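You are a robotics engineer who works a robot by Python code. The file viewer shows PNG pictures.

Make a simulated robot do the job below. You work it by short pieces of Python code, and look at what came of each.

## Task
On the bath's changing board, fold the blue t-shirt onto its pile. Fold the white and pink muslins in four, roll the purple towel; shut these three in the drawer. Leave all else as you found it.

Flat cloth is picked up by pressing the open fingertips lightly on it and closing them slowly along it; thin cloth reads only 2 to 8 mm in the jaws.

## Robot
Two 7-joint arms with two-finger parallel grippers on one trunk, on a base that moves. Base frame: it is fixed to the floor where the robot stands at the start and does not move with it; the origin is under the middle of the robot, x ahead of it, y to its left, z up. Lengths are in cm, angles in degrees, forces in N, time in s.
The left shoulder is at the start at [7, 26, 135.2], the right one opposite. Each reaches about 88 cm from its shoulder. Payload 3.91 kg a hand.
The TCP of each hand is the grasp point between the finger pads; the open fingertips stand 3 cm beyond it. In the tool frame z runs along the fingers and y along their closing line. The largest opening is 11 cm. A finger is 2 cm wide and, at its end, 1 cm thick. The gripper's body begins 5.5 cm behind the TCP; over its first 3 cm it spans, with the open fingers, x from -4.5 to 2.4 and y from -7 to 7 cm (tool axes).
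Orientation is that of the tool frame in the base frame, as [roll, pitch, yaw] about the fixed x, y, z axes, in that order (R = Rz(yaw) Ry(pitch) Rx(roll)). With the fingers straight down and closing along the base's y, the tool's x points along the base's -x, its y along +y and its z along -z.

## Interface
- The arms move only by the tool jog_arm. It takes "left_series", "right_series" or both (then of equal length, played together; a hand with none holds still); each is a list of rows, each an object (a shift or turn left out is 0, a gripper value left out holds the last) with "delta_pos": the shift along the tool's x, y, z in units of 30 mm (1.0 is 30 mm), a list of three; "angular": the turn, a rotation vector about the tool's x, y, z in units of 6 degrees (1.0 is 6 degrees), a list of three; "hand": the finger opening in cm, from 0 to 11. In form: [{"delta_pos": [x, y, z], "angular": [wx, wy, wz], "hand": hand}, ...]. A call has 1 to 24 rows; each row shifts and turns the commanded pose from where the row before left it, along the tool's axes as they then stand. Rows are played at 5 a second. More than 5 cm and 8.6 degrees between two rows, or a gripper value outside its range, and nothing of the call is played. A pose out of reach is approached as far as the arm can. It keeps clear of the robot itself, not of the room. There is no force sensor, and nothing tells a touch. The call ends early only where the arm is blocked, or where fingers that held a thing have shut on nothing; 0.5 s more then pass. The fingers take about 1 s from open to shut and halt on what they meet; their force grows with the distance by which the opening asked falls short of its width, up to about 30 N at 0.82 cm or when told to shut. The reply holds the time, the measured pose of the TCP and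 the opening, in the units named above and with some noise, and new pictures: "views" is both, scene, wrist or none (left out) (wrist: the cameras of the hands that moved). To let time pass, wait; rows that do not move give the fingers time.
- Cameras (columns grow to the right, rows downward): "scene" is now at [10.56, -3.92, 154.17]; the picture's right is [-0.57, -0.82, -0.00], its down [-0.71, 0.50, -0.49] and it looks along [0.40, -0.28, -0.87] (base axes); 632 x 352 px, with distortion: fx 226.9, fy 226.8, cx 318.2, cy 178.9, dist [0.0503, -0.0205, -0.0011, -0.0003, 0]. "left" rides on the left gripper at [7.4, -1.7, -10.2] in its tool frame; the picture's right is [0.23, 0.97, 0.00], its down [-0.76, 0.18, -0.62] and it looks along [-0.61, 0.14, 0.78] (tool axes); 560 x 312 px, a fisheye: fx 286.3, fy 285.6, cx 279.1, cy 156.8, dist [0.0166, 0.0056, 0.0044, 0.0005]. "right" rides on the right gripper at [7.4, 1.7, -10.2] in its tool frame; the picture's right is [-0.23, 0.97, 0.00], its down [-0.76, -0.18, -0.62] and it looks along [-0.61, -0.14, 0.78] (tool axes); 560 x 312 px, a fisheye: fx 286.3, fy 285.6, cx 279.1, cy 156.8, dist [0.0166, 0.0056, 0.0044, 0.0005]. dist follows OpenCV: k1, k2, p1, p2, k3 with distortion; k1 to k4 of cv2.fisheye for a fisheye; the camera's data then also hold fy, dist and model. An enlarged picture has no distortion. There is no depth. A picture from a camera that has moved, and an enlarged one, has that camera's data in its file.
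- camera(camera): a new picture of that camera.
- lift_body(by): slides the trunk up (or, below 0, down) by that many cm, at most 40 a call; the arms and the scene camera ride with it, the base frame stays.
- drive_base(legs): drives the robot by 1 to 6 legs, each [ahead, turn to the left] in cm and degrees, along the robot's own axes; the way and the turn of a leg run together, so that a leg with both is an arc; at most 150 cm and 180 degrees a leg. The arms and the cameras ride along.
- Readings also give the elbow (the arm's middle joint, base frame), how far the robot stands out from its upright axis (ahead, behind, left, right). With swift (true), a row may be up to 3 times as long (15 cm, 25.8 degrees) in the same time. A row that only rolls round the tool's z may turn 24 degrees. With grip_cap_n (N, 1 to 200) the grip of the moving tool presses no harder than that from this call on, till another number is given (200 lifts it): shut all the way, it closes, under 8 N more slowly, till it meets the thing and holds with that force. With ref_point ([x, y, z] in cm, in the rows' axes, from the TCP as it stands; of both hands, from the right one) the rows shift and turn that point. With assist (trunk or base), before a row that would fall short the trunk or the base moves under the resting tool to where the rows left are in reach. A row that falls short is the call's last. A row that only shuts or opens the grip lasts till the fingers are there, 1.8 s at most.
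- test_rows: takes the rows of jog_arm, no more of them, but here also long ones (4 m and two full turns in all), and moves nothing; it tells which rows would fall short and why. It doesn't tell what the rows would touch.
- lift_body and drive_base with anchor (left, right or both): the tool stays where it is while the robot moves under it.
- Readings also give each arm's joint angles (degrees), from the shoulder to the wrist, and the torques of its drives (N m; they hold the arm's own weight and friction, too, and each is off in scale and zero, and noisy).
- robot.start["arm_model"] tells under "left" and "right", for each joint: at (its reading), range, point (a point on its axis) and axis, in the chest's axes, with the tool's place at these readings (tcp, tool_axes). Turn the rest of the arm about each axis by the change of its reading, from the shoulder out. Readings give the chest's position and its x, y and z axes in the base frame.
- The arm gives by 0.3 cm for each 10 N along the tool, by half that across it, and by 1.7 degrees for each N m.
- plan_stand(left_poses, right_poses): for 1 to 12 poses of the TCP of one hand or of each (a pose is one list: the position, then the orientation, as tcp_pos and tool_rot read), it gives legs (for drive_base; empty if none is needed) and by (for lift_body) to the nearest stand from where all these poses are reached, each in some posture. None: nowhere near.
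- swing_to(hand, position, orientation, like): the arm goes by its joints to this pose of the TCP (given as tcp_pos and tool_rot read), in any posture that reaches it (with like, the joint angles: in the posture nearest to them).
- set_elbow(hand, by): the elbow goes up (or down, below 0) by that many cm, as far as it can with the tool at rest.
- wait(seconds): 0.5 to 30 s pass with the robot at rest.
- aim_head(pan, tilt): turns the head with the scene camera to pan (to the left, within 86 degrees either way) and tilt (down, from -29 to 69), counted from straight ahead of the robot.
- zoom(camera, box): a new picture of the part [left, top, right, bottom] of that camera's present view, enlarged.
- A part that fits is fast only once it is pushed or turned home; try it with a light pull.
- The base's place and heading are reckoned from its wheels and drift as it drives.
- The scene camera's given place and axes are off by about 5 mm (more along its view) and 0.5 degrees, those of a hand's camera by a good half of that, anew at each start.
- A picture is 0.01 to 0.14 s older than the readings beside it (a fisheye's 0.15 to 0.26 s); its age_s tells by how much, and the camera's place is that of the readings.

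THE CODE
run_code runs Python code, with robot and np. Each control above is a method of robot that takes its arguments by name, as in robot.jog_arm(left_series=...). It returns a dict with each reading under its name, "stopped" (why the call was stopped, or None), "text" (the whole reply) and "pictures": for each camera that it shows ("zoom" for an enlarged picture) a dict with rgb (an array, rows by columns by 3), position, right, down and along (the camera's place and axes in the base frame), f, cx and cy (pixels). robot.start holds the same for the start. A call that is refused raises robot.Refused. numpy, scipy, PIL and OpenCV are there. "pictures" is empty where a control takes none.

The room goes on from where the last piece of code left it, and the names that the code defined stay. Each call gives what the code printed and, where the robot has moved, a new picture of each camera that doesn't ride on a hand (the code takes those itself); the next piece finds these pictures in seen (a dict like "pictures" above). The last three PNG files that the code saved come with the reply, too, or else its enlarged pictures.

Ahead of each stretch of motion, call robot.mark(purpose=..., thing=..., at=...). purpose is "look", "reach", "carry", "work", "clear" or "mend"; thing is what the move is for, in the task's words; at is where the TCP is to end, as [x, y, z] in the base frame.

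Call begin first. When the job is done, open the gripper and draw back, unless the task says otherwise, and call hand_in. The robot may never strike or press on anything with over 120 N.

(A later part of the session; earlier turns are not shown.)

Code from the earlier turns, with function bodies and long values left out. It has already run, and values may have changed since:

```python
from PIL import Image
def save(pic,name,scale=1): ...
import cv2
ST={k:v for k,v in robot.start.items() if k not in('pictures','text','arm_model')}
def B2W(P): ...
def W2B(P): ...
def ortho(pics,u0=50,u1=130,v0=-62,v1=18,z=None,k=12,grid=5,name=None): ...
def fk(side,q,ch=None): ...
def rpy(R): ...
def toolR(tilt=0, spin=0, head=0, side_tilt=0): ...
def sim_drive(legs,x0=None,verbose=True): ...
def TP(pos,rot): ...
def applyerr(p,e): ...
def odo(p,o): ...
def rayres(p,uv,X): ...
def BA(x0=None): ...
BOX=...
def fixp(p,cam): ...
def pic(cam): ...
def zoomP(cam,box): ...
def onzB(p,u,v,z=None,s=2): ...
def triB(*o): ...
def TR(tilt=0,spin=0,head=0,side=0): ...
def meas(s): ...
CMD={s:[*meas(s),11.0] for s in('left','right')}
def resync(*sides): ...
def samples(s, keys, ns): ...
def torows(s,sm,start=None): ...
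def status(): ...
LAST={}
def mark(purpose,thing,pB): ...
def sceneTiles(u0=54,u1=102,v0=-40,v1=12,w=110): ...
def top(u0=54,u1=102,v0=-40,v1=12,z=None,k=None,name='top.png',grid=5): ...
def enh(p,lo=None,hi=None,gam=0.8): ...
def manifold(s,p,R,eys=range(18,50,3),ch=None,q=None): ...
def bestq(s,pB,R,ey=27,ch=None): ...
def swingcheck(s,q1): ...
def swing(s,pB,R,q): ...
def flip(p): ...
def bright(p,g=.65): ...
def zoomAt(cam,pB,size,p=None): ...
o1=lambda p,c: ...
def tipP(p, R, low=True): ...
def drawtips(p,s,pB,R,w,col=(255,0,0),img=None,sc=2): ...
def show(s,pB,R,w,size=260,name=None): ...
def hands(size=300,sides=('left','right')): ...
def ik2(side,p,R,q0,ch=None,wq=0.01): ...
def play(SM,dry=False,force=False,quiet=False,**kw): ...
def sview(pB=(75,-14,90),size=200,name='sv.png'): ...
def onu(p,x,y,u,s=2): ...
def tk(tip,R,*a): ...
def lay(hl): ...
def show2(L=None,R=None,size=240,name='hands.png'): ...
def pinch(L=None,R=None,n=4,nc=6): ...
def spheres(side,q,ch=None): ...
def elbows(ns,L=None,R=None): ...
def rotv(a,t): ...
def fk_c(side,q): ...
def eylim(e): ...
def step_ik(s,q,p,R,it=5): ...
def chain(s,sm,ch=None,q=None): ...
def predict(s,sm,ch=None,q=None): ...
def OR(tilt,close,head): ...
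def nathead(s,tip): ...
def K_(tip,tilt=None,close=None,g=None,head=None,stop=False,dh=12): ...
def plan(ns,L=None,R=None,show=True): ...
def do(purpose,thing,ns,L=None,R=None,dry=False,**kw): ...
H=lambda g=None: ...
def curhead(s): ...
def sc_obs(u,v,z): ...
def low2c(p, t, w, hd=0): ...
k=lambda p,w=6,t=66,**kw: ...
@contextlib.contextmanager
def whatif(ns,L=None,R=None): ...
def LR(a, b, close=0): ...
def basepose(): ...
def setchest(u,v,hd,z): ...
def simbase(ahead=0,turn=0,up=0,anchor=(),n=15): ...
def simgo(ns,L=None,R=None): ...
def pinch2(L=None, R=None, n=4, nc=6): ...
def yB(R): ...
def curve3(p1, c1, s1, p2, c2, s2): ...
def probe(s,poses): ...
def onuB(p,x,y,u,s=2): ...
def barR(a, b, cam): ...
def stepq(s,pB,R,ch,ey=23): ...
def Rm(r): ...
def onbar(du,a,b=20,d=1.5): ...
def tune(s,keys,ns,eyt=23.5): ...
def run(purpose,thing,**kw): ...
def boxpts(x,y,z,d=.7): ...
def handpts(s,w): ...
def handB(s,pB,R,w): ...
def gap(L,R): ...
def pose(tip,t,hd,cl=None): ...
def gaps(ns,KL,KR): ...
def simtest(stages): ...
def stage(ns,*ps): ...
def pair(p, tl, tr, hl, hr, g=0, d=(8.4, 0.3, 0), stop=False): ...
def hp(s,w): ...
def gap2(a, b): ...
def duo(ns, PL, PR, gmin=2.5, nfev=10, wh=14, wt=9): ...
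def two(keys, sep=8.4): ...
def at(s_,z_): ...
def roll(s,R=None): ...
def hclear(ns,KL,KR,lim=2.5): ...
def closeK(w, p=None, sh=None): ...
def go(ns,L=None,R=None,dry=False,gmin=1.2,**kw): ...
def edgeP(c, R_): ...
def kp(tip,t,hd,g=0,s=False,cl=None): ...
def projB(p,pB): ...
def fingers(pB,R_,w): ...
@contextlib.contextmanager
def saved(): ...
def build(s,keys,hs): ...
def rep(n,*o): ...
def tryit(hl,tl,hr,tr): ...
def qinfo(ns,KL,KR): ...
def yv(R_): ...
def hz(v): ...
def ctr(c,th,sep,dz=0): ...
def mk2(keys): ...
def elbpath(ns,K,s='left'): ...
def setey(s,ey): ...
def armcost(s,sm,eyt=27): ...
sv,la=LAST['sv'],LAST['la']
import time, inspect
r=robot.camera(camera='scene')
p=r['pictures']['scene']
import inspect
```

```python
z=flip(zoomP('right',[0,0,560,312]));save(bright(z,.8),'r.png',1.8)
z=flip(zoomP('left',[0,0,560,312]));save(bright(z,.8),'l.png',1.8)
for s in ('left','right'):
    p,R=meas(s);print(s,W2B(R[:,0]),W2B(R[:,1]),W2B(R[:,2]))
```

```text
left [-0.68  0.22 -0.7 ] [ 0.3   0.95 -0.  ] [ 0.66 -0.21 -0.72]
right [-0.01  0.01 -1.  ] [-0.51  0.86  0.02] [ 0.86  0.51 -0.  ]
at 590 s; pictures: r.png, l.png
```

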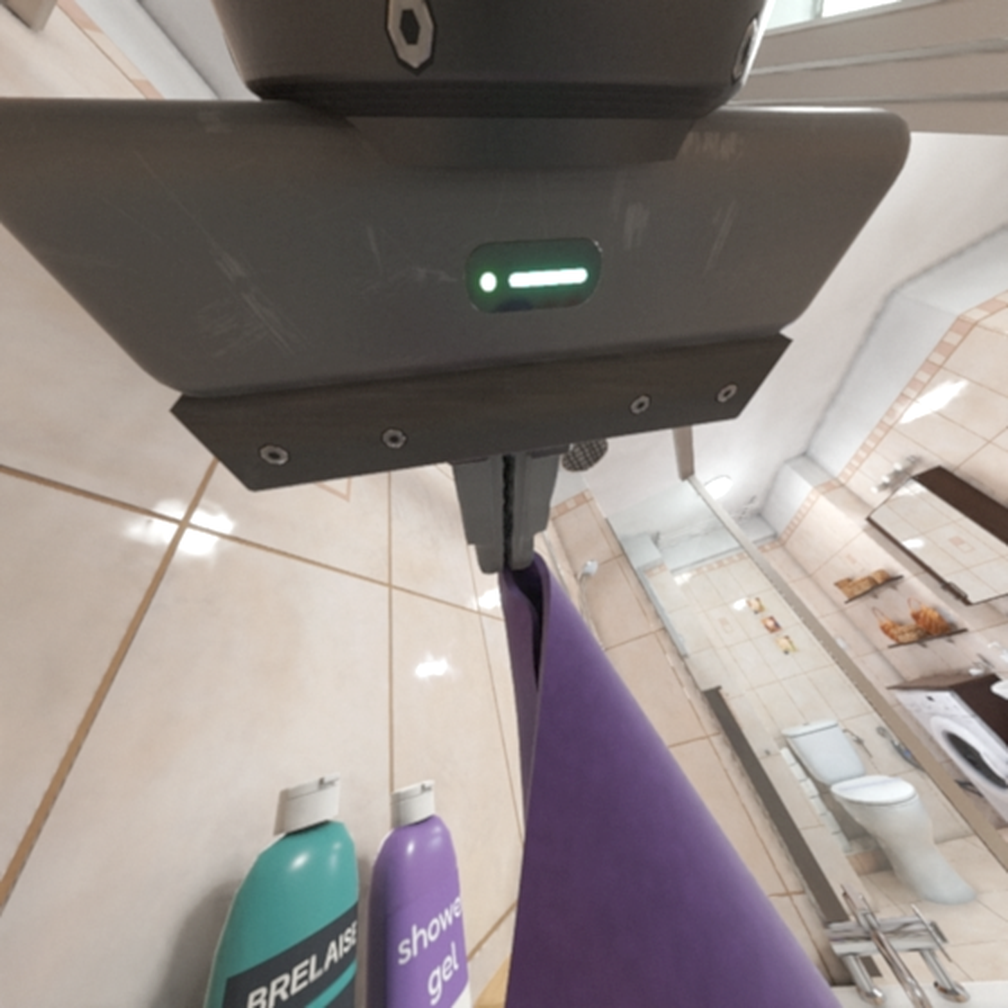

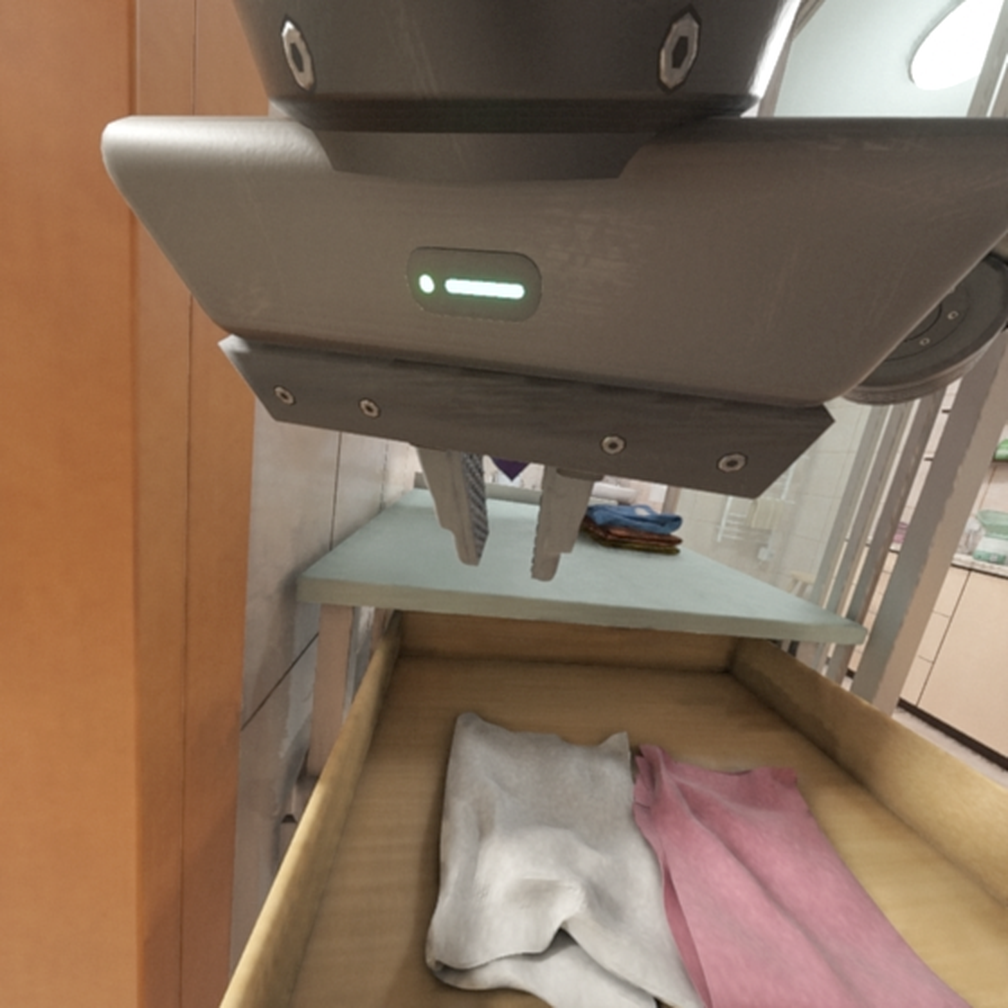

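```python
p,R_,pts,axs=fk('right',ST['right_joint angles'])
print([W2B(x).round(1).tolist() for x in pts], np.linalg.norm(pts[5]-p), np.linalg.norm(pts[3]-pts[1]), np.linalg.norm(pts[5]-pts[3]))
ns=[4,4,3,4,4,4]
KR=[kp((79,-16,123),95,28,cl=28),kp((66,-19.5,119),100,24,cl=24,s=True),kp((70,-18,114),90,24,cl=22),kp((81,-13,104),68,25,cl=12),kp((90,-9,92),45,25,cl=0),kp((95,-7,82.5),32,24,cl=-5,s=True)]
elbows(ns,None,KR);qinfo(ns,None,KR);hclear(ns,None,KR,4);print(gaps(ns,None,KR) if False else '')
go(ns,R=KR,dry=True)
```

```text
[[33.0, -39.0, 142.8], [35.4, -45.8, 142.8], [39.3, -43.8, 132.4], [50.9, -37.7, 109.2], [67.9, -26.9, 121.1], [73.0, -23.7, 125.9], [77.7, -20.9, 125.9]] 19.00007973305847 37.96532100794301 31.10252132782319
right ey [23, 22, 20, 20, 20, 20, 20, 20, 20, 19, 17, 20] J5 [3, 9, 12, 13, 13, 17, 23, 23, 20, 15, 10, -9] {} 4.92
   right J6 [-38, -35, -27, -12, -10, -18, -29, -39, -46, -46, -32, -35] J4 [110, 121, 129, 133, 132, 127, 118, 105, 87, 65, 24, 24]
 hand clear {}

rows 23 max step 4.6 cm 7.2 deg
  right q [46, -5, -40, 24, -9, -35, 70] ikerr 4.92 dq 26 maxJ5 24 elb [ 61. -31. 119.] {}
  test: right hand would fall short: row 22, 23 (row 22: the arm is stretched; short by 2.2 cm and 3.0 degrees; the last pose is in reach with the trunk moved by -20.0 cm; with assist the robot looks for a place from which the rows are in reach)
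at 590 s; pictures: scene
```

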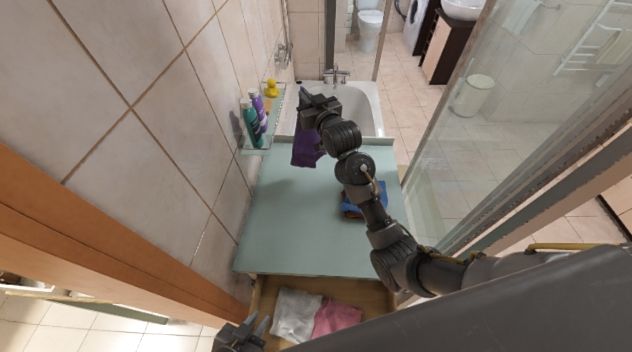

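```python
ns=[4,4,3,4]
KR=[kp((78,-16,122),97,30,cl=28),kp((63.5,-19.5,118.6),104,29,cl=26,s=True),kp((68,-18,114),92,28,cl=22),kp((79,-13.5,104),70,27,cl=12)]
KL=[kp((45,-3,94),50,-18,2.4),kp((50,-1,101),58,-16,3),kp((53,0,104),60,-15,3),kp((55,1,105),60,-14,3)]
elbows(ns,KL,KR);qinfo(ns,KL,KR);hclear(ns,KL,KR,4);print(gaps(ns,KL,KR))
go(ns,L=KL,R=KR,dry=True)
with whatif(ns,KL,KR):
    simbase(0,0,-13,('right',))
    print(W2B(CMD['left'][0]))
    ns2=[4,4];KR2=[kp((87.5,-10,92.5),48,27,cl=3),kp((92,-8,82.5),34,27,cl=-3,s=True)]
    elbows(ns2,None,KR2);qinfo(ns2,None,KR2);hclear(ns2,None,KR2,4)
```

```text
left ey [26, 27, 29, 30, 31, 32, 33, 33] J5 [-30, -33, -36, -37, -39, -40, -41, -41] {'wall': (1.9, 13)} 0.01
right ey [23, 22, 22, 23, 22, 21, 20, 20] J5 [2, 6, 7, 7, 8, 10, 15, 18] {} 0.0
   left J6 [-39, -41, -42, -42, -45, -47, -49, -50] J4 [123, 127, 131, 135, 137, 138, 138, 137]
   right J6 [-37, -32, -21, -5, -4, -16, -28, -37] J4 [110, 121, 128, 132, 132, 128, 119, 108]
 hand clear {('left', 'wall'): (1.1, 14)}
[36.0, 27.8, 20.1, 16.0, 15.0, 14.8, 14.5]
rows 15 max step 5.0 cm 7.2 deg
  left q [-17, 12, -6, 137, -41, -50, 30] ikerr 0.01 dq 4 maxJ5 41 elb [  9.   8. 106.] {'wall': (1.9, 13)}
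  right q [-1, -8, -20, 108, 18, -37, 1] ikerr 0.00 dq 9 maxJ5 18 elb [ 35. -39. 105.] {}
  test: every row is in reach
base [ 20.4 -23.5  18.7 129.8] ikerr 0.0 {'right': [12, -7, -34, 123, 52, -59, -22]} {('left', 'wall'): (2.0, 13)}
[52.51  1.51 94.28]
right ey [20, 19, 18, 16] J5 [50, 37, 26, 20] {} 0.0
   right J6 [-61, -66, -66, -61] J4 [118, 100, 83, 63]
 hand clear {}
at 590 s; pictures: scene
```

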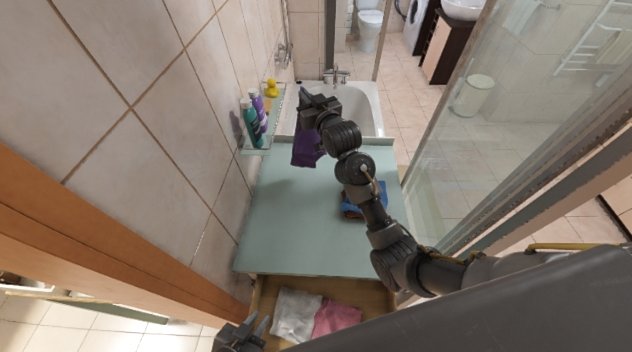

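```python
ns=[4,4,3,4]
for hs in [(33,36,38,42),(35,40,44,48)]:
    KR=[kp((78,-16,122),97,hs[0],cl=hs[0]),kp((64,-19,118.6),104,hs[1],cl=hs[1],s=True),kp((68.5,-17.5,114),92,hs[2],cl=hs[2]-6),kp((79,-13.5,104),70,hs[3],cl=hs[3]-18)]
    KL=[kp((44,-4,90),47,-17,2.4),kp((49,-3.5,92),50,-15,2.6),kp((53,-3,93),52,-13,3),kp((57,-2.5,93),54,-12,3)]
    elbows(ns,KL,KR);qinfo(ns,KL,KR);hclear(ns,KL,KR,4);print(gaps(ns,KL,KR))
    with whatif(ns,KL,KR):
        simbase(0,0,-12,('right','left'))
        ns2=[4,4];KR2=[kp((87.5,-10,92.5),48,hs[3],cl=10),kp((92,-8,82.5),34,hs[3],cl=0,s=True)]
        elbows(ns2,None,KR2);qinfo(ns2,None,KR2);hclear(ns2,None,KR2,4)
```

```text
left ey [26, 26, 25, 24, 23, 22, 22, 21] J5 [-29, -29, -29, -29, -29, -27, -26, -26] {} 0.01
right ey [23, 24, 24, 26, 26, 27, 28, 28] J5 [1, 2, 3, 2, 2, 1, -2, -10] {} 0.01
   left J6 [-39, -40, -41, -42, -44, -45, -44, -44] J4 [122, 123, 123, 123, 122, 121, 118, 116]
   right J6 [-37, -32, -22, -7, -7, -19, -32, -38] J4 [110, 121, 129, 132, 132, 129, 119, 109]
 hand clear {}
[37.3, 29.8, 22.4, 18.0, 16.7, 15.9, 16.0]
base [ 20.4 -23.5  18.7 130.8] ikerr 0.0 {'right': [12, 6, -16, 123, -23, -60, 44], 'left': [-13, 3, -11, 136, -41, -65, 28]} {}
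right ey [29, 26, 25, 23] J5 [-25, -32, -27, -21] {} 0.01
   right J6 [-61, -64, -63, -59] J4 [118, 100, 81, 61]
 hand clear {}
left ey [26, 26, 25, 24, 23, 22, 22, 21] J5 [-29, -29, -29, -29, -29, -27, -26, -26] {} 0.01
right ey [24, 25, 26, 28, 29, 31, 32, 32] J5 [0, 0, 0, -1, -2, -5, -10, -18] {} 0.01
   left J6 [-39, -40, -41, -42, -44, -45, -44, -44] J4 [122, 123, 123, 123, 122, 121, 118, 116]
   right J6 [-37, -32, -22, -8, -8, -19, -30, -35] J4 [110, 121, 129, 133, 132, 129, 119, 108]
 hand clear {}
[37.6, 30.3, 23.1, 18.8, 17.7, 17.3, 17.5]
base [ 20.4 -23.5  18.7 130.8] ikerr 0.0 {'right': [17, 15, -18, 122, -36, -53, 62], 'left': [-13, 3, -11, 136, -41, -65, 28]} {('right', 'post'): (-0.9, 5), ('right', 'glass'): (0.7, 5)}
right ey [34, 31, 29, 26] J5 [-39, -46, -42, -35] {'post': (-0.0, 5), 'glass': (0.7, 5)} 0.01
   right J6 [-55, -57, -56, -52] J4 [117, 98, 78, 57]
 hand clear {}
at 590 s; pictures: none, as the robot has not moved
```

```python
ns=[4,4,3,4]
hs=(32,34,35,38)
KR=[kp((78,-16,122),97,hs[0],cl=hs[0]),kp((64,-19,118.8),104,hs[1],cl=hs[1],s=True),kp((68.5,-17.5,114),92,hs[2],cl=hs[2]-6),kp((79,-13.5,104),70,hs[3],cl=hs[3]-18)]
KL=[kp((44,-4,90),47,-18,2.4),kp((48,-3.5,92),50,-18,2.6),kp((52,-3,93),52,-18,3),kp((55,-2.5,93),54,-18,3)]
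elbows(ns,KL,KR);hclear(ns,KL,KR,4)
with whatif(ns,KL,KR):
    simbase(0,0,-12,('right','left'))
    ns2=[4,4];KR2=[kp((87.5,-10,92.5),48,39,cl=10),kp((92,-8,82.5),34,40,cl=0,s=True)]
    elbows(ns2,None,KR2)
mark('carry','purple towel',KR[-1][0])
go(ns,L=KL,R=KR)
z=flip(zoomP('left',[0,0,560,312]));save(bright(z,.8),'l.png',1.6)
sview((75,-14,88),200)
```

```text
left ey [26, 26, 26, 26, 26, 26, 26, 26] J5 [-29, -30, -31, -32, -33, -34, -34, -34] {} 0.01
right ey [23, 23, 24, 25, 25, 25, 25, 25] J5 [1, 4, 5, 4, 4, 4, 2, -3] {} 0.0
 hand clear {}
base [ 20.4 -23.5  18.7 130.8] ikerr 0.0 {'right': [9, -1, -16, 124, -7, -62, 25], 'left': [-8, 15, -14, 139, -54, -60, 48]} {('left', 'wall'): (2.2, 9)}
right ey [24, 22, 21, 20] J5 [-10, -15, -13, -8] {} 0.01
rows 15 max step 4.8 cm 7.5 deg
  left q [-22, 0, -4, 118, -34, -42, 3] ikerr 0.01 dq 2 maxJ5 34 elb [  8.  -0. 107.] {}
  right q [1, 0, -17, 109, -3, -39, 20] ikerr 0.00 dq 8 maxJ5 5 elb [ 38. -44. 105.] {}
  test: every row is in reach
L [52.66 -1.73 95.49] err [-0.03  0.02 -0.  ] 0.3 w 2.88 q [-22, 0, -4, 118, -34, -42, 2] elb [  8.  -0. 106.] {}
R [ 76.75 -15.33 105.84] err [-0.03 -0.09  0.01] 0.3 w 0.25 q [0, 0, -17, 109, -3, -39, 20] elb [ 38. -44. 105.] {}
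  t 593.3 chest [ 20.35 -23.48 142.83]
at 594 s; pictures: scene, l.png, sv.png
```

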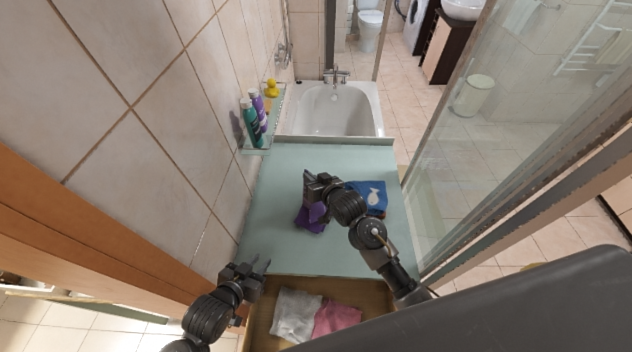

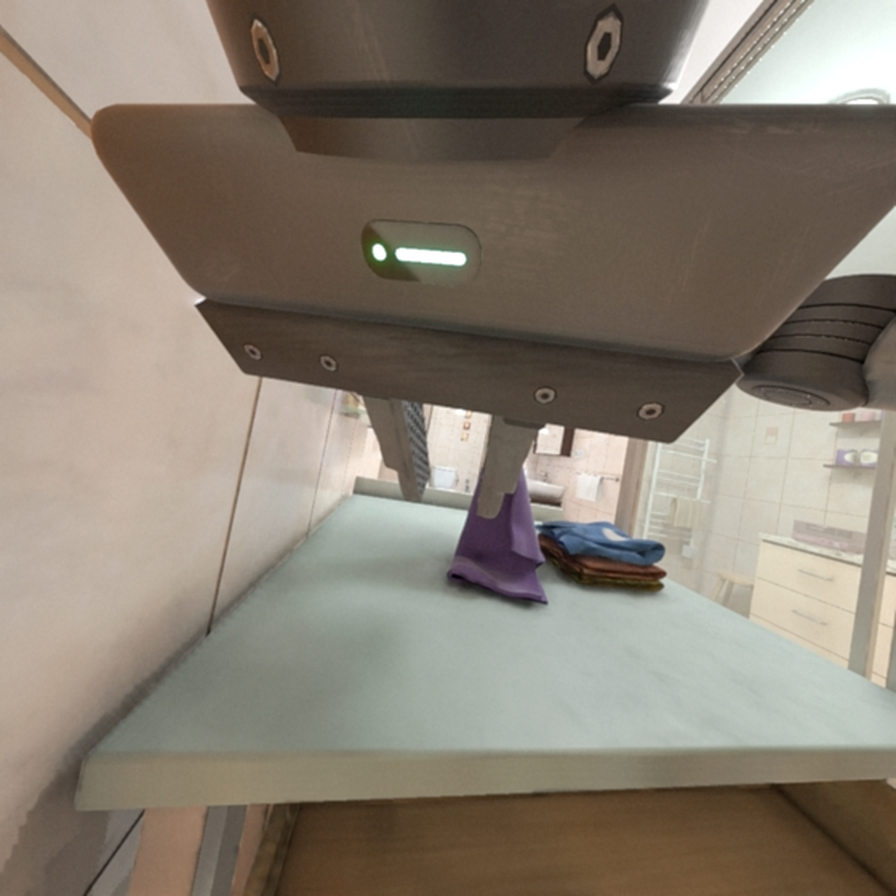

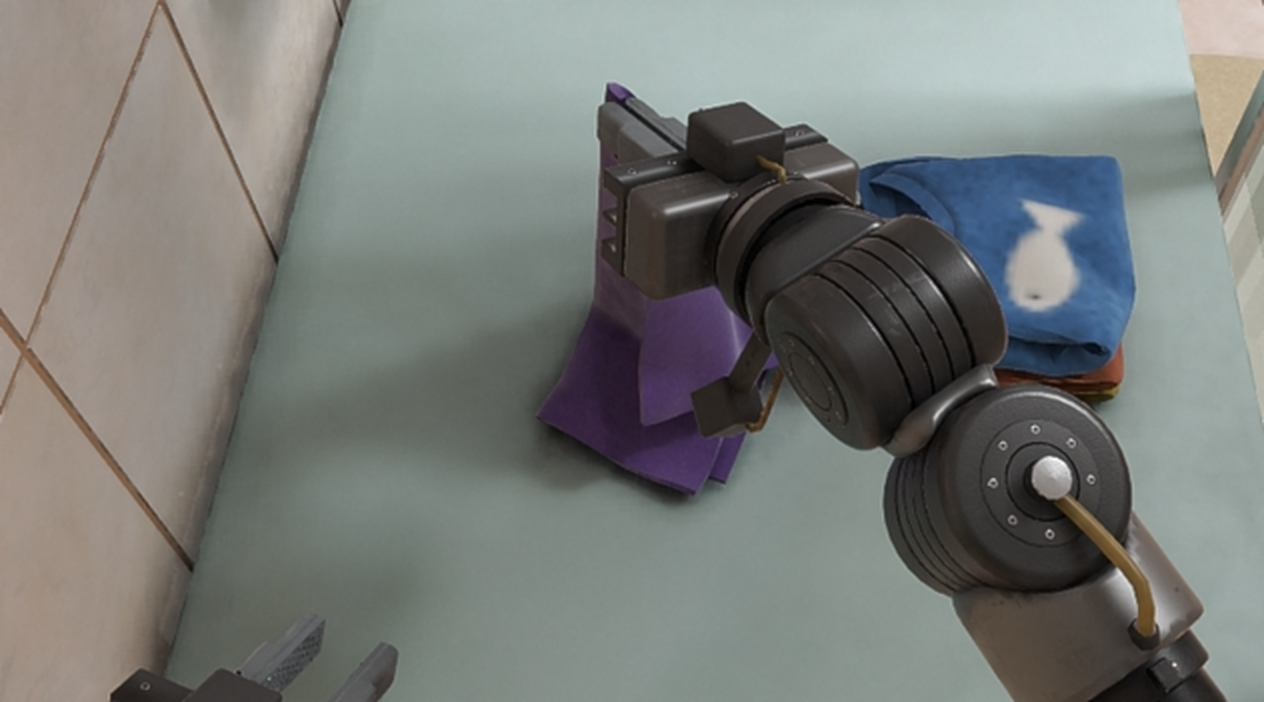

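```python
z=zoomAt('left',(76,-16,84),110);LAST['left']=z;save(bright(z,.7),'l.png',2.5)
z2=zoomAt('scene',(74,-15,81),80);LAST['sv']=z2;save(bright(z2,.7),'sv.png',2)
z3=flip(zoomP('right',[0,0,560,312]));save(bright(z3,.8),'r.png',1.5)
print(z['rgb'].shape,z2['rgb'].shape)
```

```text
(560, 560, 3) (351, 632, 3)
at 594 s; pictures: l.png, sv.png, r.png
```

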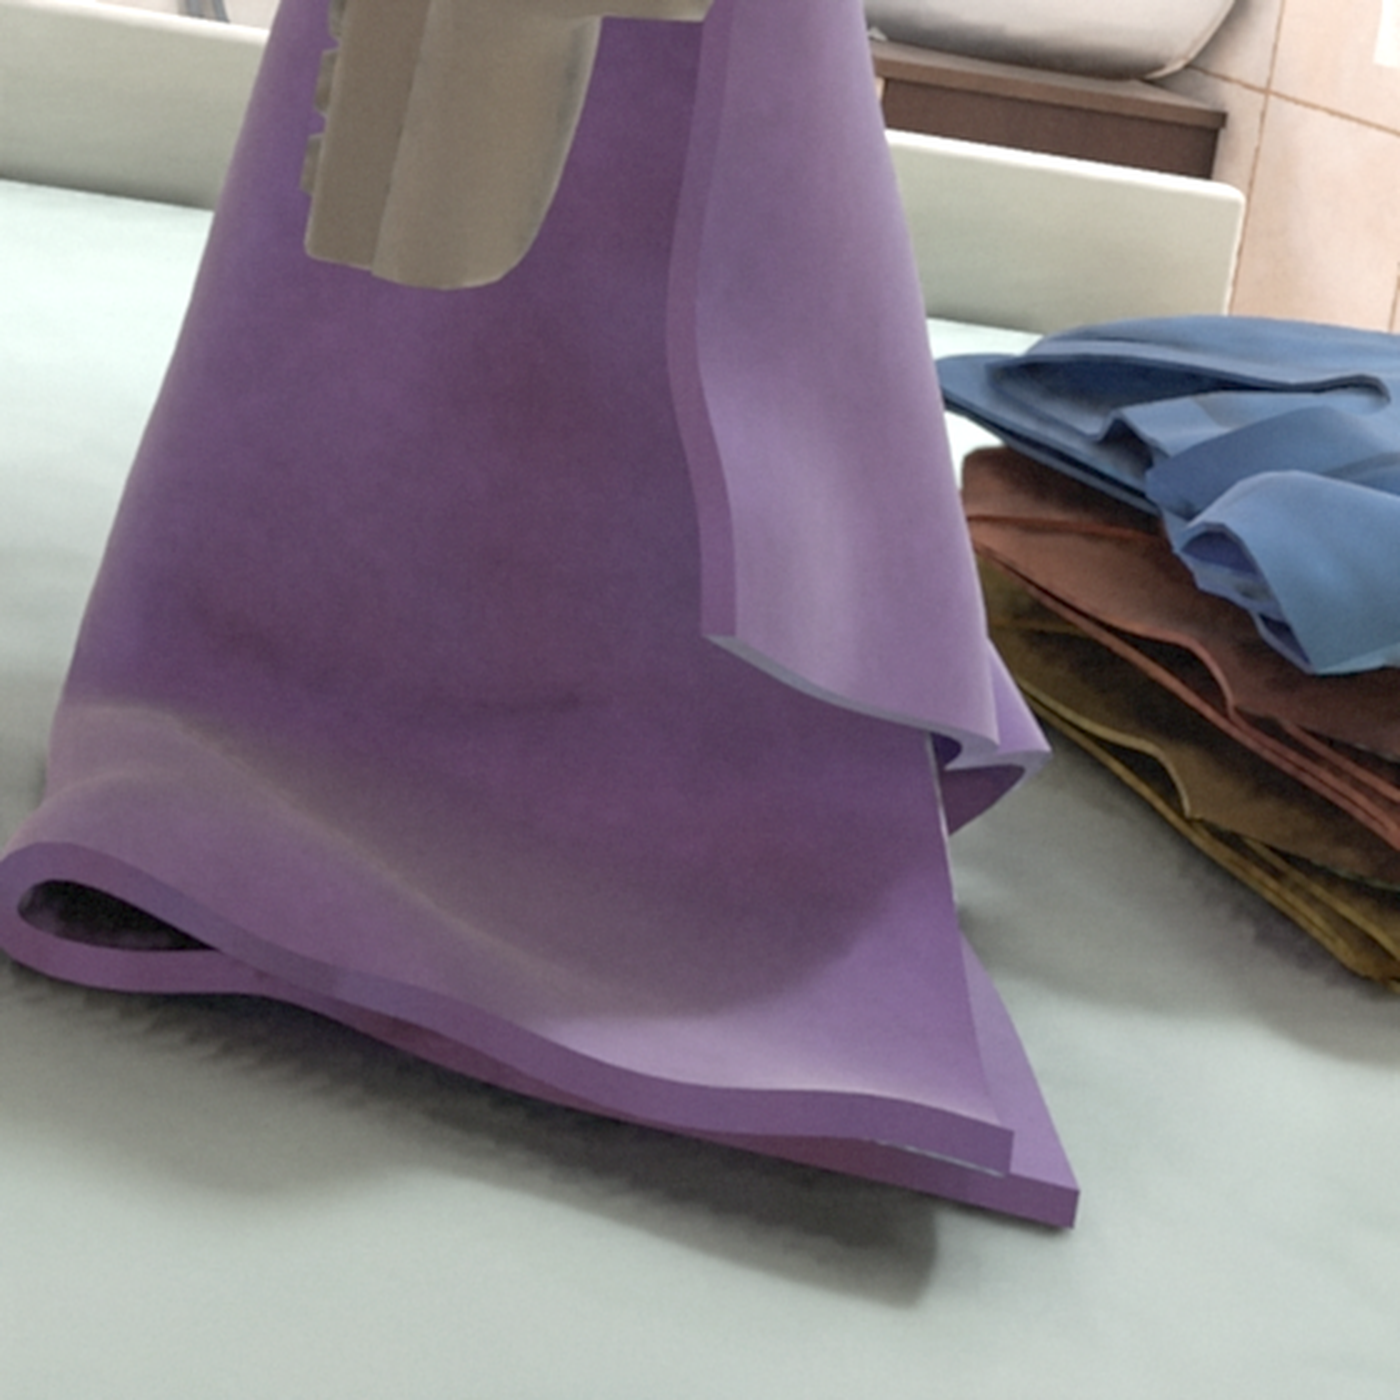

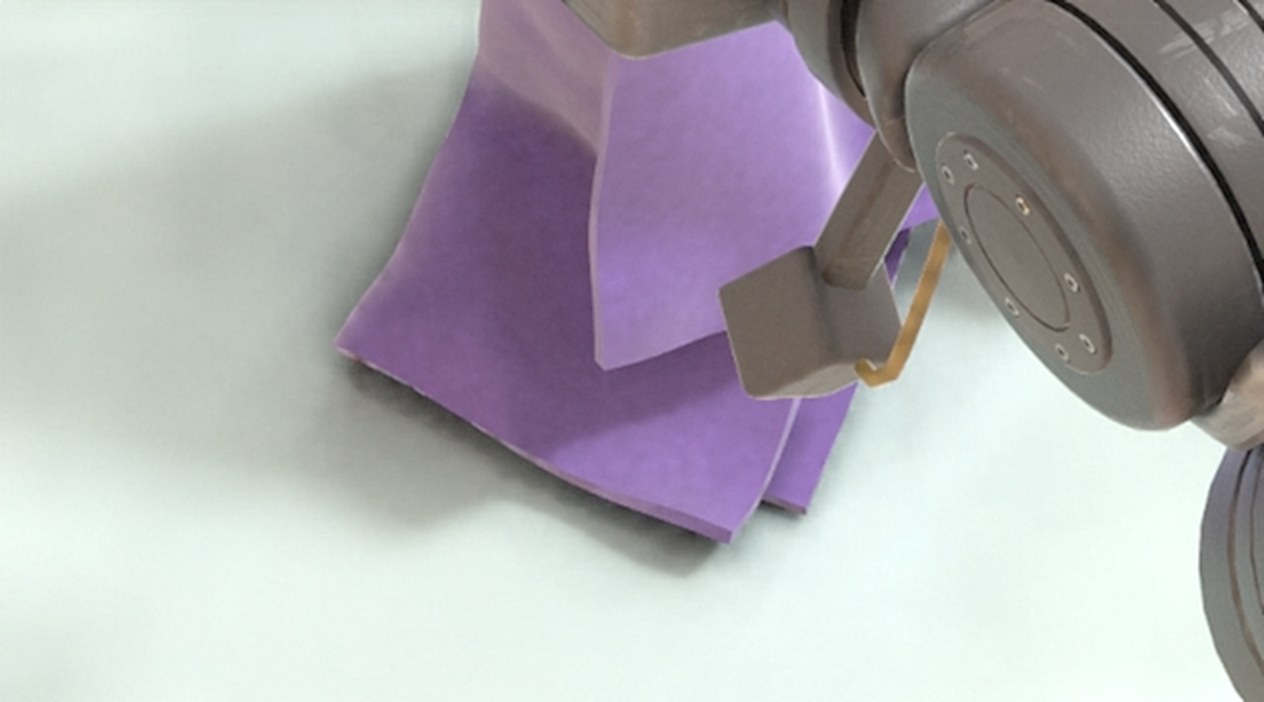

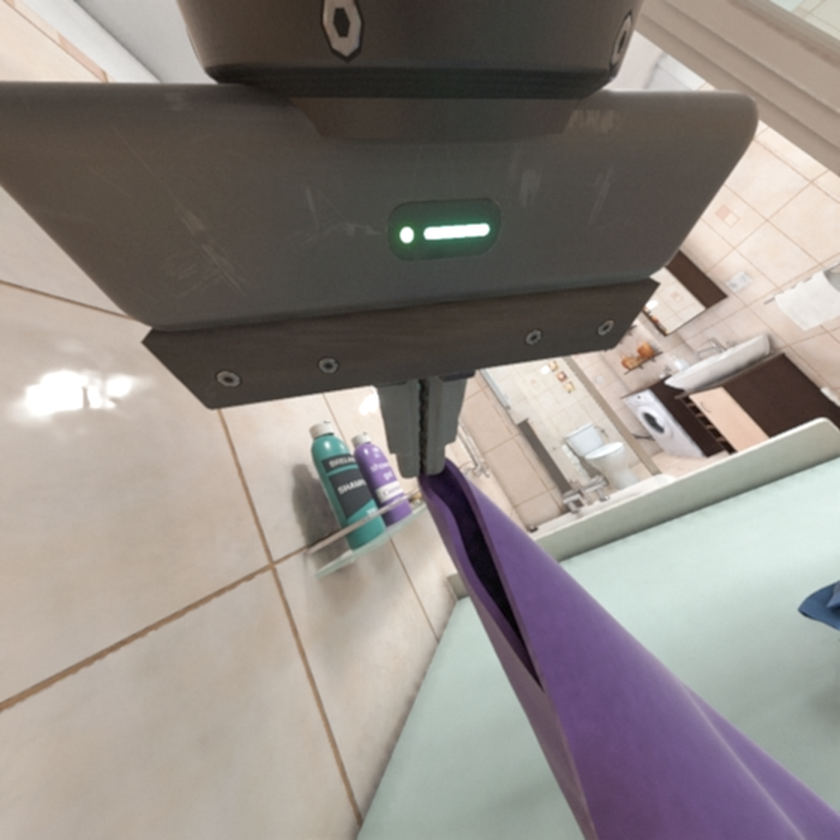

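```python
zl,zs=LAST['left'],LAST['sv']
print('C2',triB((zl,1012,1130,2.5),(zs,735,530,2)))
print('C3',triB((zl,1078,1190,2.5),(zs,808,505,2)))
print('C1',triB((zl,720,636,2.5),(zs,603,366,2)))
print('loop',triB((zl,0,900,2.5),(zs,336,346,2)))
print('C3 bottom',onzB(zl,1073,1227,79.7,2.5),onzB(zs,806,515,79.7,2))
d=np.linalg.norm(B2W([70,-19,80])-np.array(zl['position']));print(d,zl['f'],'px/cm',zl['f']*2.5/d)
```

```text
C2 (array([ 69.24, -17.97,  81.62]), array([0.04, 0.04]))
C3 (array([ 70.51, -19.69,  80.42]), array([0.03, 0.03]))
C1 (array([ 71.36, -14.8 ,  85.71]), array([0.04, 0.04]))
loop (array([73.93, -7.74, 80.9 ]), array([0.07, 0.07]))
C3 bottom [ 71.15 -20.1   79.7 ] [ 70.55 -19.66  79.7 ]
38.79707213689403 1174.7 px/cm 75.69514497480084
at 594 s; pictures: none, as the robot has not moved
```

```python
import shutil,os
print(shutil.which('gcc'),shutil.which('cc'),os.cpu_count())
class Strip:
    # 2D strip, batch of parameter sets; x: rolling goes toward -x; node 0 is the starting edge
    def __init__(S,X0,par,L=33.,t=.58,dt=2.5e-4):
        S.par=np.array(par,float);S.nb=len(par);S.X=np.repeat(np.array(X0,float)[None],S.nb,0) if np.ndim(X0)==2 else np.array(X0,float)
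        S.N=S.X.shape[1];S.l=L/(S.N-1);S.V=np.zeros_like(S.X);S.t=t;S.dt=dt;S.m=S.l
        S.c,S.mc,S.mb,S.mf=[S.par[:,i][:,None] for i in range(4)];S.kb=981*S.c**3/S.l
        S.sg=np.zeros((S.nb,S.N));S.sc=np.zeros((2,S.nb,S.N));S.sf=np.zeros((2,S.nb,2*S.N-1));S.ks=2.5e6*S.m/1.2;S.kc=4e5*S.m
        i=np.arange(S.N)[:,None];j=np.arange(S.N-1)[None];S.ok=(j>i+1)|(j<i-2);S.snaps=[];S.F=None
    def near(S):
        X=S.X;A=X[:,None,:-1];E=(X[:,1:]-X[:,:-1])[:,None];D=X[:,:,None]-A
        a=np.clip((D*E).sum(-1)/(E*E).sum(-1),0,1);r=D-a[...,None]*E;d=np.linalg.norm(r,axis=-1);d[:,~S.ok]=9
        T=np.gradient(X,axis=1);sd=T[:,:,None,0]*r[...,1]-T[:,:,None,1]*r[...,0]
        S.J=np.stack([np.where(sd>0,d,9).argmin(-1),np.where(sd<=0,d,9).argmin(-1)]);S.Jok=np.stack([np.where(sd>0,d,9).min(-1)<2,np.where(sd<=0,d,9).min(-1)<2])
    def fr(S,s,vt,fn,mu):
        s=s+vt*S.dt*S.kc*.6;lim=mu*fn;s=np.clip(s,-lim,lim);return s,-np.clip(s+vt*150*S.m*(fn>0),-lim,lim)
    def run(S,T,fing=None,pin=None,snap=1):
        n=int(T/S.dt);b=np.arange(S.nb)[:,None];N=S.N;Fp=None
        for it in range(n):
            X,V=S.X,S.V;u=(it+1)/n
            if it%12==0: S.near()
            F=-V*S.m*12;F[...,1]-=981*S.m
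            E=X[:,1:]-X[:,:-1];le=np.sqrt((E*E).sum(-1));e=E/le[...,None];dV=V[:,1:]-V[:,:-1]
            f=(S.ks*(le-S.l)+250*S.m*(dV*e).sum(-1))[...,None]*e
            nn=np.stack([-e[...,1],e[...,0]],-1);th=np.arctan2(e[:,:-1,0]*e[:,1:,1]-e[:,:-1,1]*e[:,1:,0],(e[:,:-1]*e[:,1:]).sum(-1))
            om=(dV*nn).sum(-1)/le;M=S.kb*(th+.01*(om[:,1:]-om[:,:-1]));Q=np.zeros_like(le);Q[:,:-1]-=M;Q[:,1:]+=M
            f=f+(Q/le)[...,None]*nn;F[:,:-1]+=f;F[:,1:]-=f
            pen=S.t/2-X[...,1];fn=np.maximum(0,S.kc*pen-300*S.m*V[...,1])*(pen>0);S.sg,ft=S.fr(S.sg,V[...,0],fn,S.mb);F[...,1]+=fn;F[...,0]+=ft
            J=S.J;A=X[b,J];Eb=E[b,J];D=X-A;a=np.clip((D*Eb).sum(-1)/(Eb*Eb).sum(-1),0,1);r=D-a[...,None]*Eb;d=np.sqrt((r*r).sum(-1))+1e-9;nr=r/d[...,None]
            vr=V-V[b,J]-a[...,None]*dV[b,J];pen=(S.t-d)*S.Jok;tg=np.stack([-nr[...,1],nr[...,0]],-1)
            fn=np.maximum(0,S.kc*.5*pen-150*S.m*(vr*nr).sum(-1))*(pen>0);S.sc,ft=S.fr(S.sc,(vr*tg).sum(-1)*.5,fn,S.mc);g=fn[...,None]*nr+ft[...,None]*tg
            F+=g.sum(0);ix=(b*N+J).ravel()
            for k in(0,1): F[...,k]-=(np.bincount(ix,(g[...,k]*(1-a)).ravel(),S.nb*N)+np.bincount(ix+1,(g[...,k]*a).ravel(),S.nb*N)).reshape(S.nb,N)
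            if fing is not None:
                P=np.concatenate([X,X[:,:-1]+E/2],1);PV=np.concatenate([V,V[:,:-1]+dV/2],1);Fs=fing(u);S.F=Fs
                for k,(c,ang,hw) in enumerate(Fs):   # c: tip centre (nb,2) or (2,), ang: lean of the finger's shaft from upright toward -x
                    c=np.broadcast_to(c,(S.nb,2))[:,None];ax=np.array([-np.sin(ang),np.cos(ang)]);ay=np.array([np.cos(ang),np.sin(ang)]);D=P-c
                    s_,y_=D@ax,D@ay;rr=.3;qs=np.clip(s_,rr,9);qy=np.clip(y_,-hw+rr,hw-rr);r=(s_-qs)[...,None]*ax+(y_-qy)[...,None]*ay;d=np.sqrt((r*r).sum(-1))+1e-9;nr=r/d[...,None]
                    if Fp is None: vf=0
                    else:
                        c0,a0,_=Fp[k];w=(ang-a0)/S.dt;vf=(c-np.broadcast_to(c0,(S.nb,2))[:,None])/S.dt+w*np.stack([-D[...,1],D[...,0]],-1)
                    vr=PV-vf;pen=S.t/2+rr-d;tg=np.stack([-nr[...,1],nr[...,0]],-1);fn=np.maximum(0,S.kc*pen-200*S.m*(vr*nr).sum(-1))*(pen>0)
                    S.sf[k],ft=S.fr(S.sf[k],(vr*tg).sum(-1),fn,S.mf);g=fn[...,None]*nr+ft[...,None]*tg
                    F+=g[:,:N];F[:,:-1]+=g[:,N:]/2;F[:,1:]+=g[:,N:]/2
                Fp=Fs
            else: S.F=None
            if pin is not None:
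                for i,p in pin(u): F[:,i]+=S.kc*(p-X[:,i])-300*V[:,i]
            V+=F/S.m*S.dt;X+=V*S.dt
            if snap and (it+1)%(n//snap)==0: S.snaps.append((X.copy(),S.F))
    def turns(S,X=None):
        X=S.X if X is None else X;E=np.diff(X,axis=1);a=np.unwrap(np.arctan2(E[...,1],E[...,0]),axis=1);return ((a[:,0]-a[:,-1])/2/np.pi).round(2)
    def draw(S,name='sim.png',k=14,W=17,Hh=9,last=None):
        sn=S.snaps[-last:] if last else S.snaps;im=np.full((len(sn)*Hh*k,S.nb*W*k,3),255,np.uint8)
        for r,(X,Fs) in enumerate(sn):
            tn=S.turns(X)
            for c_ in range(S.nb):
                x0=X[c_,:,0].max()-W+4;t_=np.full((Hh*k,W*k,3),255,np.uint8);px=lambda P:np.round(np.c_[(P[:,0]-x0)*k,(Hh-.3-P[:,1])*k]).astype(np.int32)
                cv2.polylines(t_,[px(X[c_])],False,(120,50,160),int(S.t*k)-3,cv2.LINE_AA);cv2.circle(t_,tuple(px(X[c_])[0]),3,(255,0,0),-1)
                for c,ang,hw in Fs or []:
                    c=np.broadcast_to(c,(S.nb,2))[c_];ax=np.array([-np.sin(ang),np.cos(ang)]);ay=np.array([np.cos(ang),np.sin(ang)])
                    cv2.polylines(t_,[px(np.array([c-hw*ay,c+hw*ay,c+hw*ay+8.5*ax,c-hw*ay+8.5*ax]))],True,(0,0,0),1)
                cv2.putText(t_,'%.2f x%.1f'%(tn[c_],X[c_,:,0].max()),(2,12),0,.45,(0,0,0),1);t_[-1]=0;t_[:,-1]=0;im[r*Hh*k:(r+1)*Hh*k,c_*W*k:(c_+1)*W*k]=t_
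        Image.fromarray(im).save(name)
def hemshape(flap,N=27,L=33.,t=.58,r=.8):
    s=np.linspace(0,L,N);x1=L-flap-np.pi*r/2;P=[]
    for a in s:
        f=flap-np.pi*r/2
        if a<f: P.append([x1-(f-a),t/2+2*r])
        elif a<f+np.pi*r: b=(a-f)/r;P.append([x1+r*np.sin(b),t/2+r+r*np.cos(b)])
        else: P.append([L-a,t/2])
    return np.array(P)
PAR=[(1.0,.3,.5,1.2),(1.0,.8,.5,1.2),(1.25,.3,.5,1.2),(1.25,.8,.5,1.2),(1.5,.5,.5,1.2)]
t0=time.time();allsn=[]
for fl in (5,6,7,12):
    S=Strip(hemshape(fl),PAR);S.run(.8);allsn+=S.snaps
S.snaps=allsn;S.draw();print(time.time()-t0,S.X[...,1].max(1)+.29)
```

```text
None None 2
4.360771656036377 [1.84 1.84 1.84 1.84 1.86]
at 594 s; pictures: sim.png
```

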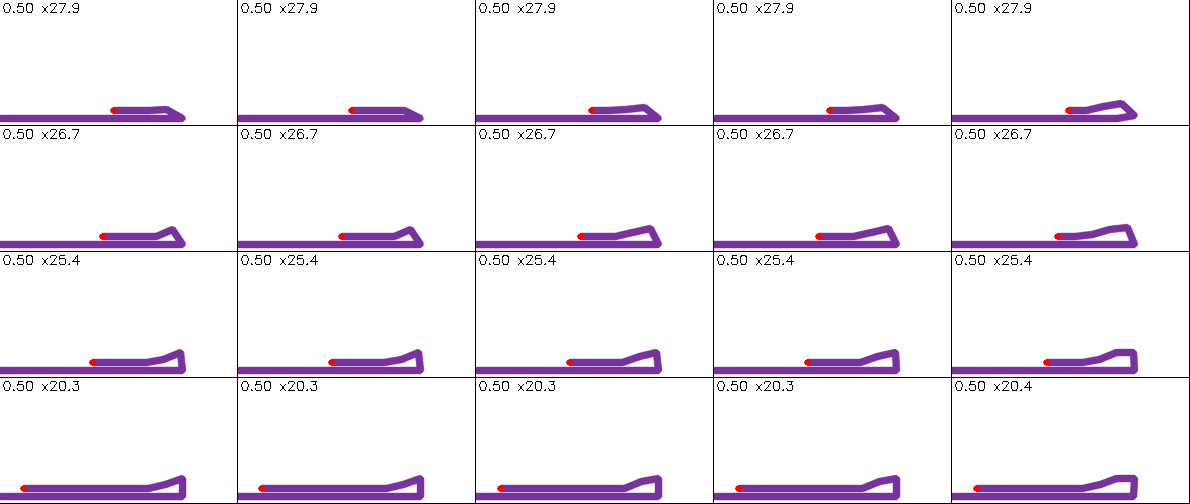

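```python
PAR=[(1.4,.3,.5,1.2),(1.4,.8,.5,1.2),(1.8,.3,.5,1.2),(1.8,.8,.5,1.2),(1.8,.5,.9,1.2)]
t0=time.time();allsn=[]
for N in (18,27):
  for fl in (6,7.5,12):
    S=Strip(hemshape(fl,N),PAR);S.run(1.0);allsn+=S.snaps;print(N,fl,(S.X[...,1].max(1)+.29).round(2))
S.snaps=allsn;S.draw(Hh=6);print(time.time()-t0)
```

```text
18 6 [1.25 1.2  1.49 1.36 1.44]
18 7.5 [1.47 1.58 1.79 1.81 1.8 ]
18 12 [1.18 1.92 1.32 1.94 1.92]
27 6 [1.73 1.73 2.03 2.03 2.03]
27 7.5 [1.43 1.43 2.14 2.14 2.14]
27 12 [1.84 1.84 2.06 2.07 2.06]
8.669280052185059
at 594 s; pictures: sim.png
```

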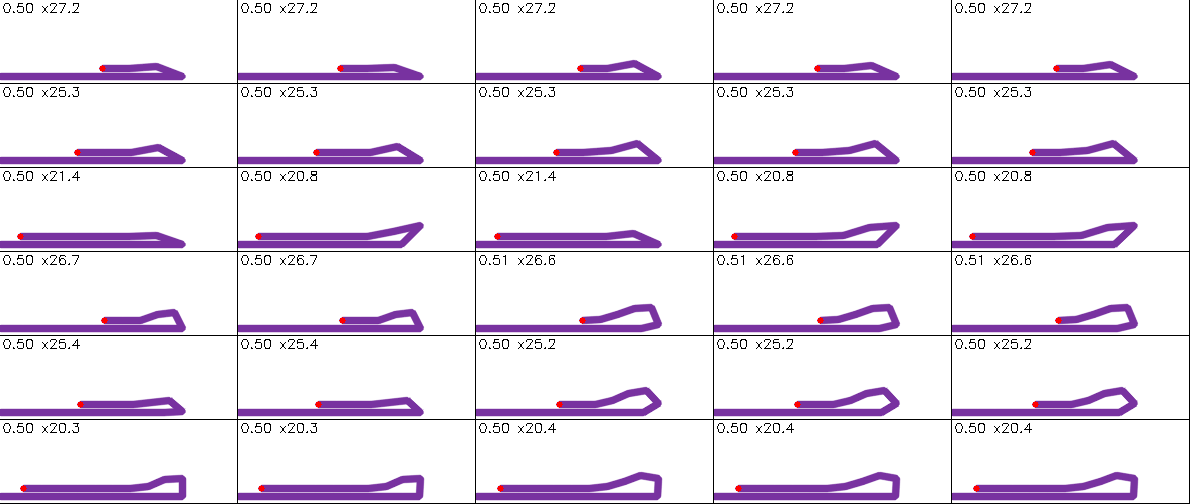

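```python
PAR=[(1.5,.3,.5,1.2),(1.5,.8,.5,1.2),(1.9,.3,.5,1.2),(1.9,.8,.5,1.2),(1.9,.5,.5,.7)]
def body(S):
    # extent and height of the rolled part
    o=[]
    for X in S.X:
        up=np.where(X[:,1]>.6)[0];k=up.max()+1 if len(up) else 1;P=X[:k+1];o.append([P[:,0].min()-.29,P[:,0].max()+.29,P[:,1].max()+.29])
    return np.array(o)
def polyf(P,ang,hw):
    P=np.array(P);n=len(P)-1
    def f(u):
        i=min(int(u*n),n-1);a=u*n-i;A=ang if np.isscalar(ang) else ang[i]*(1-a)+ang[i+1]*a;return [(P[i]*(1-a)+P[i+1]*a,np.radians(A),hw)]
    return f
def stroke(S,tilt=50,sq=.7):
    B=body(S);a=np.radians(tilt);n=np.array([np.cos(a),np.sin(a)])
    d=np.array([ (X@n).max() for X in S.X])+.29+1.0      # finger axis just touching
    z0=1.0*np.sin(a)+.15;c0=np.c_[(d-z0*n[1])/n[0],np.full(S.nb,z0)]
    W=B[:,1]-B[:,0];Ht=np.maximum(B[:,2],.62*W)
    c1=c0-[.9,0];c2=np.c_[B[:,0]-.2*W,Ht-sq+np.sin(a)];c3=c2+np.c_[-.55*W,-.2*Ht]
    S.run(.15,polyf([c0+[.3,0],c1],tilt,1.),snap=0);S.run(1.0,polyf([c1,c2],tilt,1.),snap=2);S.run(.4,polyf([c2,c3],tilt,1.),snap=1);S.run(.2,polyf([c3,c3+[0,4]],tilt,1.),snap=0);S.run(.5)
t0=time.time();S=Strip(hemshape(6),PAR);S.run(.4)
stroke(S);stroke(S);S.draw(Hh=7.5 if False else 8);print(time.time()-t0)
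```

```text
9.020331859588623
at 594 s; pictures: sim.png
```

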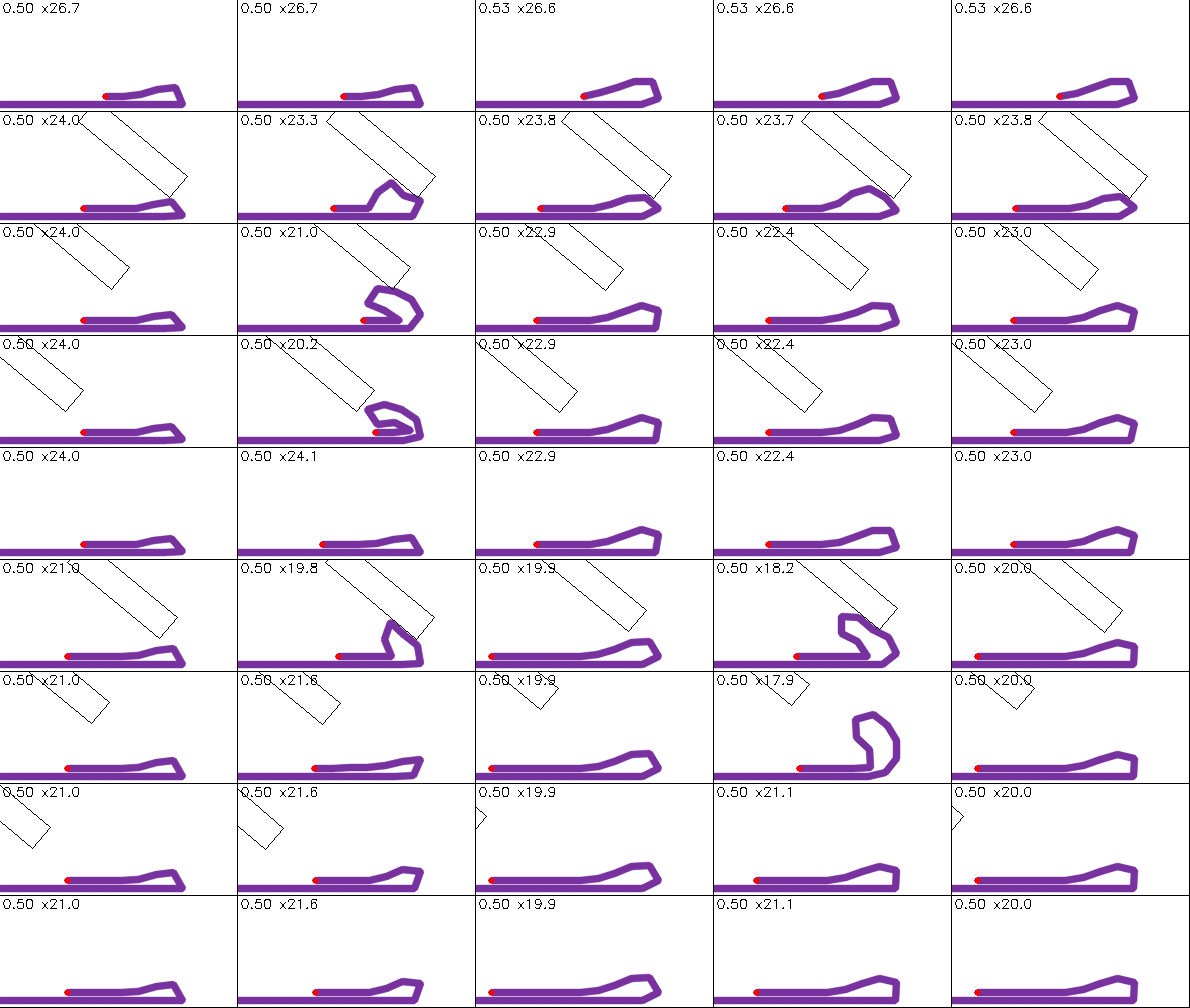

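```python
def jaws(keys):
    # keys: (near pad tip corner xy (nb,2), opening (nb,), lean deg); near finger is on the -x side
    n=len(keys)-1
    def f(u):
        i=min(int(u*n),n-1);a=u*n-i;p,w,an=[np.asarray(x,float)*(1-a)+np.asarray(y,float)*a for x,y in zip(keys[i],keys[i+1])];an=np.radians(float(an))
        ay=np.array([np.cos(an),np.sin(an)]);w=np.broadcast_to(w,(len(p),))[:,None]
        return [(p-.5*ay,an,.5),(p+(w+.5)*ay,an,.5)]
    return f
def layers(S):
    return np.round(S.turns()*2).astype(int)+1
def flip(S,wc,t0=0,t1=55,lift=0,adv=0,zn=.56): pass
del flip
print('flip' in globals())
```

```text
False
at 594 s; pictures: none, as the robot has not moved
```

```python
def flip(p):
    q=dict(p);H,W=p['rgb'].shape[:2];q['rgb']=np.ascontiguousarray(p['rgb'][::-1,::-1]);q['right']=-np.array(p['right']);q['down']=-np.array(p['down']);q['cx']=W-1-p['cx'];q['cy']=H-1-p['cy'];return q
def turnover(S,wc,ta=0,tb=25,tc=55,zn=.56,adv=1.0,lift=0.,ow=0.5):
    B=body(S);nb=S.nb;pn=np.c_[B[:,0]-.2,np.full(nb,zn)];w0=(B[:,1]-B[:,0]+.6)/np.cos(np.radians(ta));wc=np.full(nb,wc)
    up=lambda an:np.array([0,max(0,np.sin(np.radians(an)))*1.0])
    p1=pn+up(tb);p2=pn+up(tc)+[-adv,lift]
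    S.run(.9,jaws([(pn,w0,ta),(p1,wc,tb)]),snap=2)
    S.run(.5,jaws([(p1,wc,tb),(p2,wc,tc)]),snap=1)
    ax=np.array([-np.sin(np.radians(tc)),np.cos(np.radians(tc))])
    S.run(.15,jaws([(p2,wc,tc),(p2,wc+ow,tc)]),snap=0)
    S.run(.6,jaws([(p2,wc+ow,tc),(p2+7*ax,wc+ow,tc)]),snap=0);S.run(.6)
t0=time.time();S=Strip(hemshape(5.5),PAR);S.run(.4)
turnover(S,1.3);turnover(S,2.2);S.draw(Hh=8);print(time.time()-t0)
```

```text
13.957645654678345
at 594 s; pictures: sim.png
```

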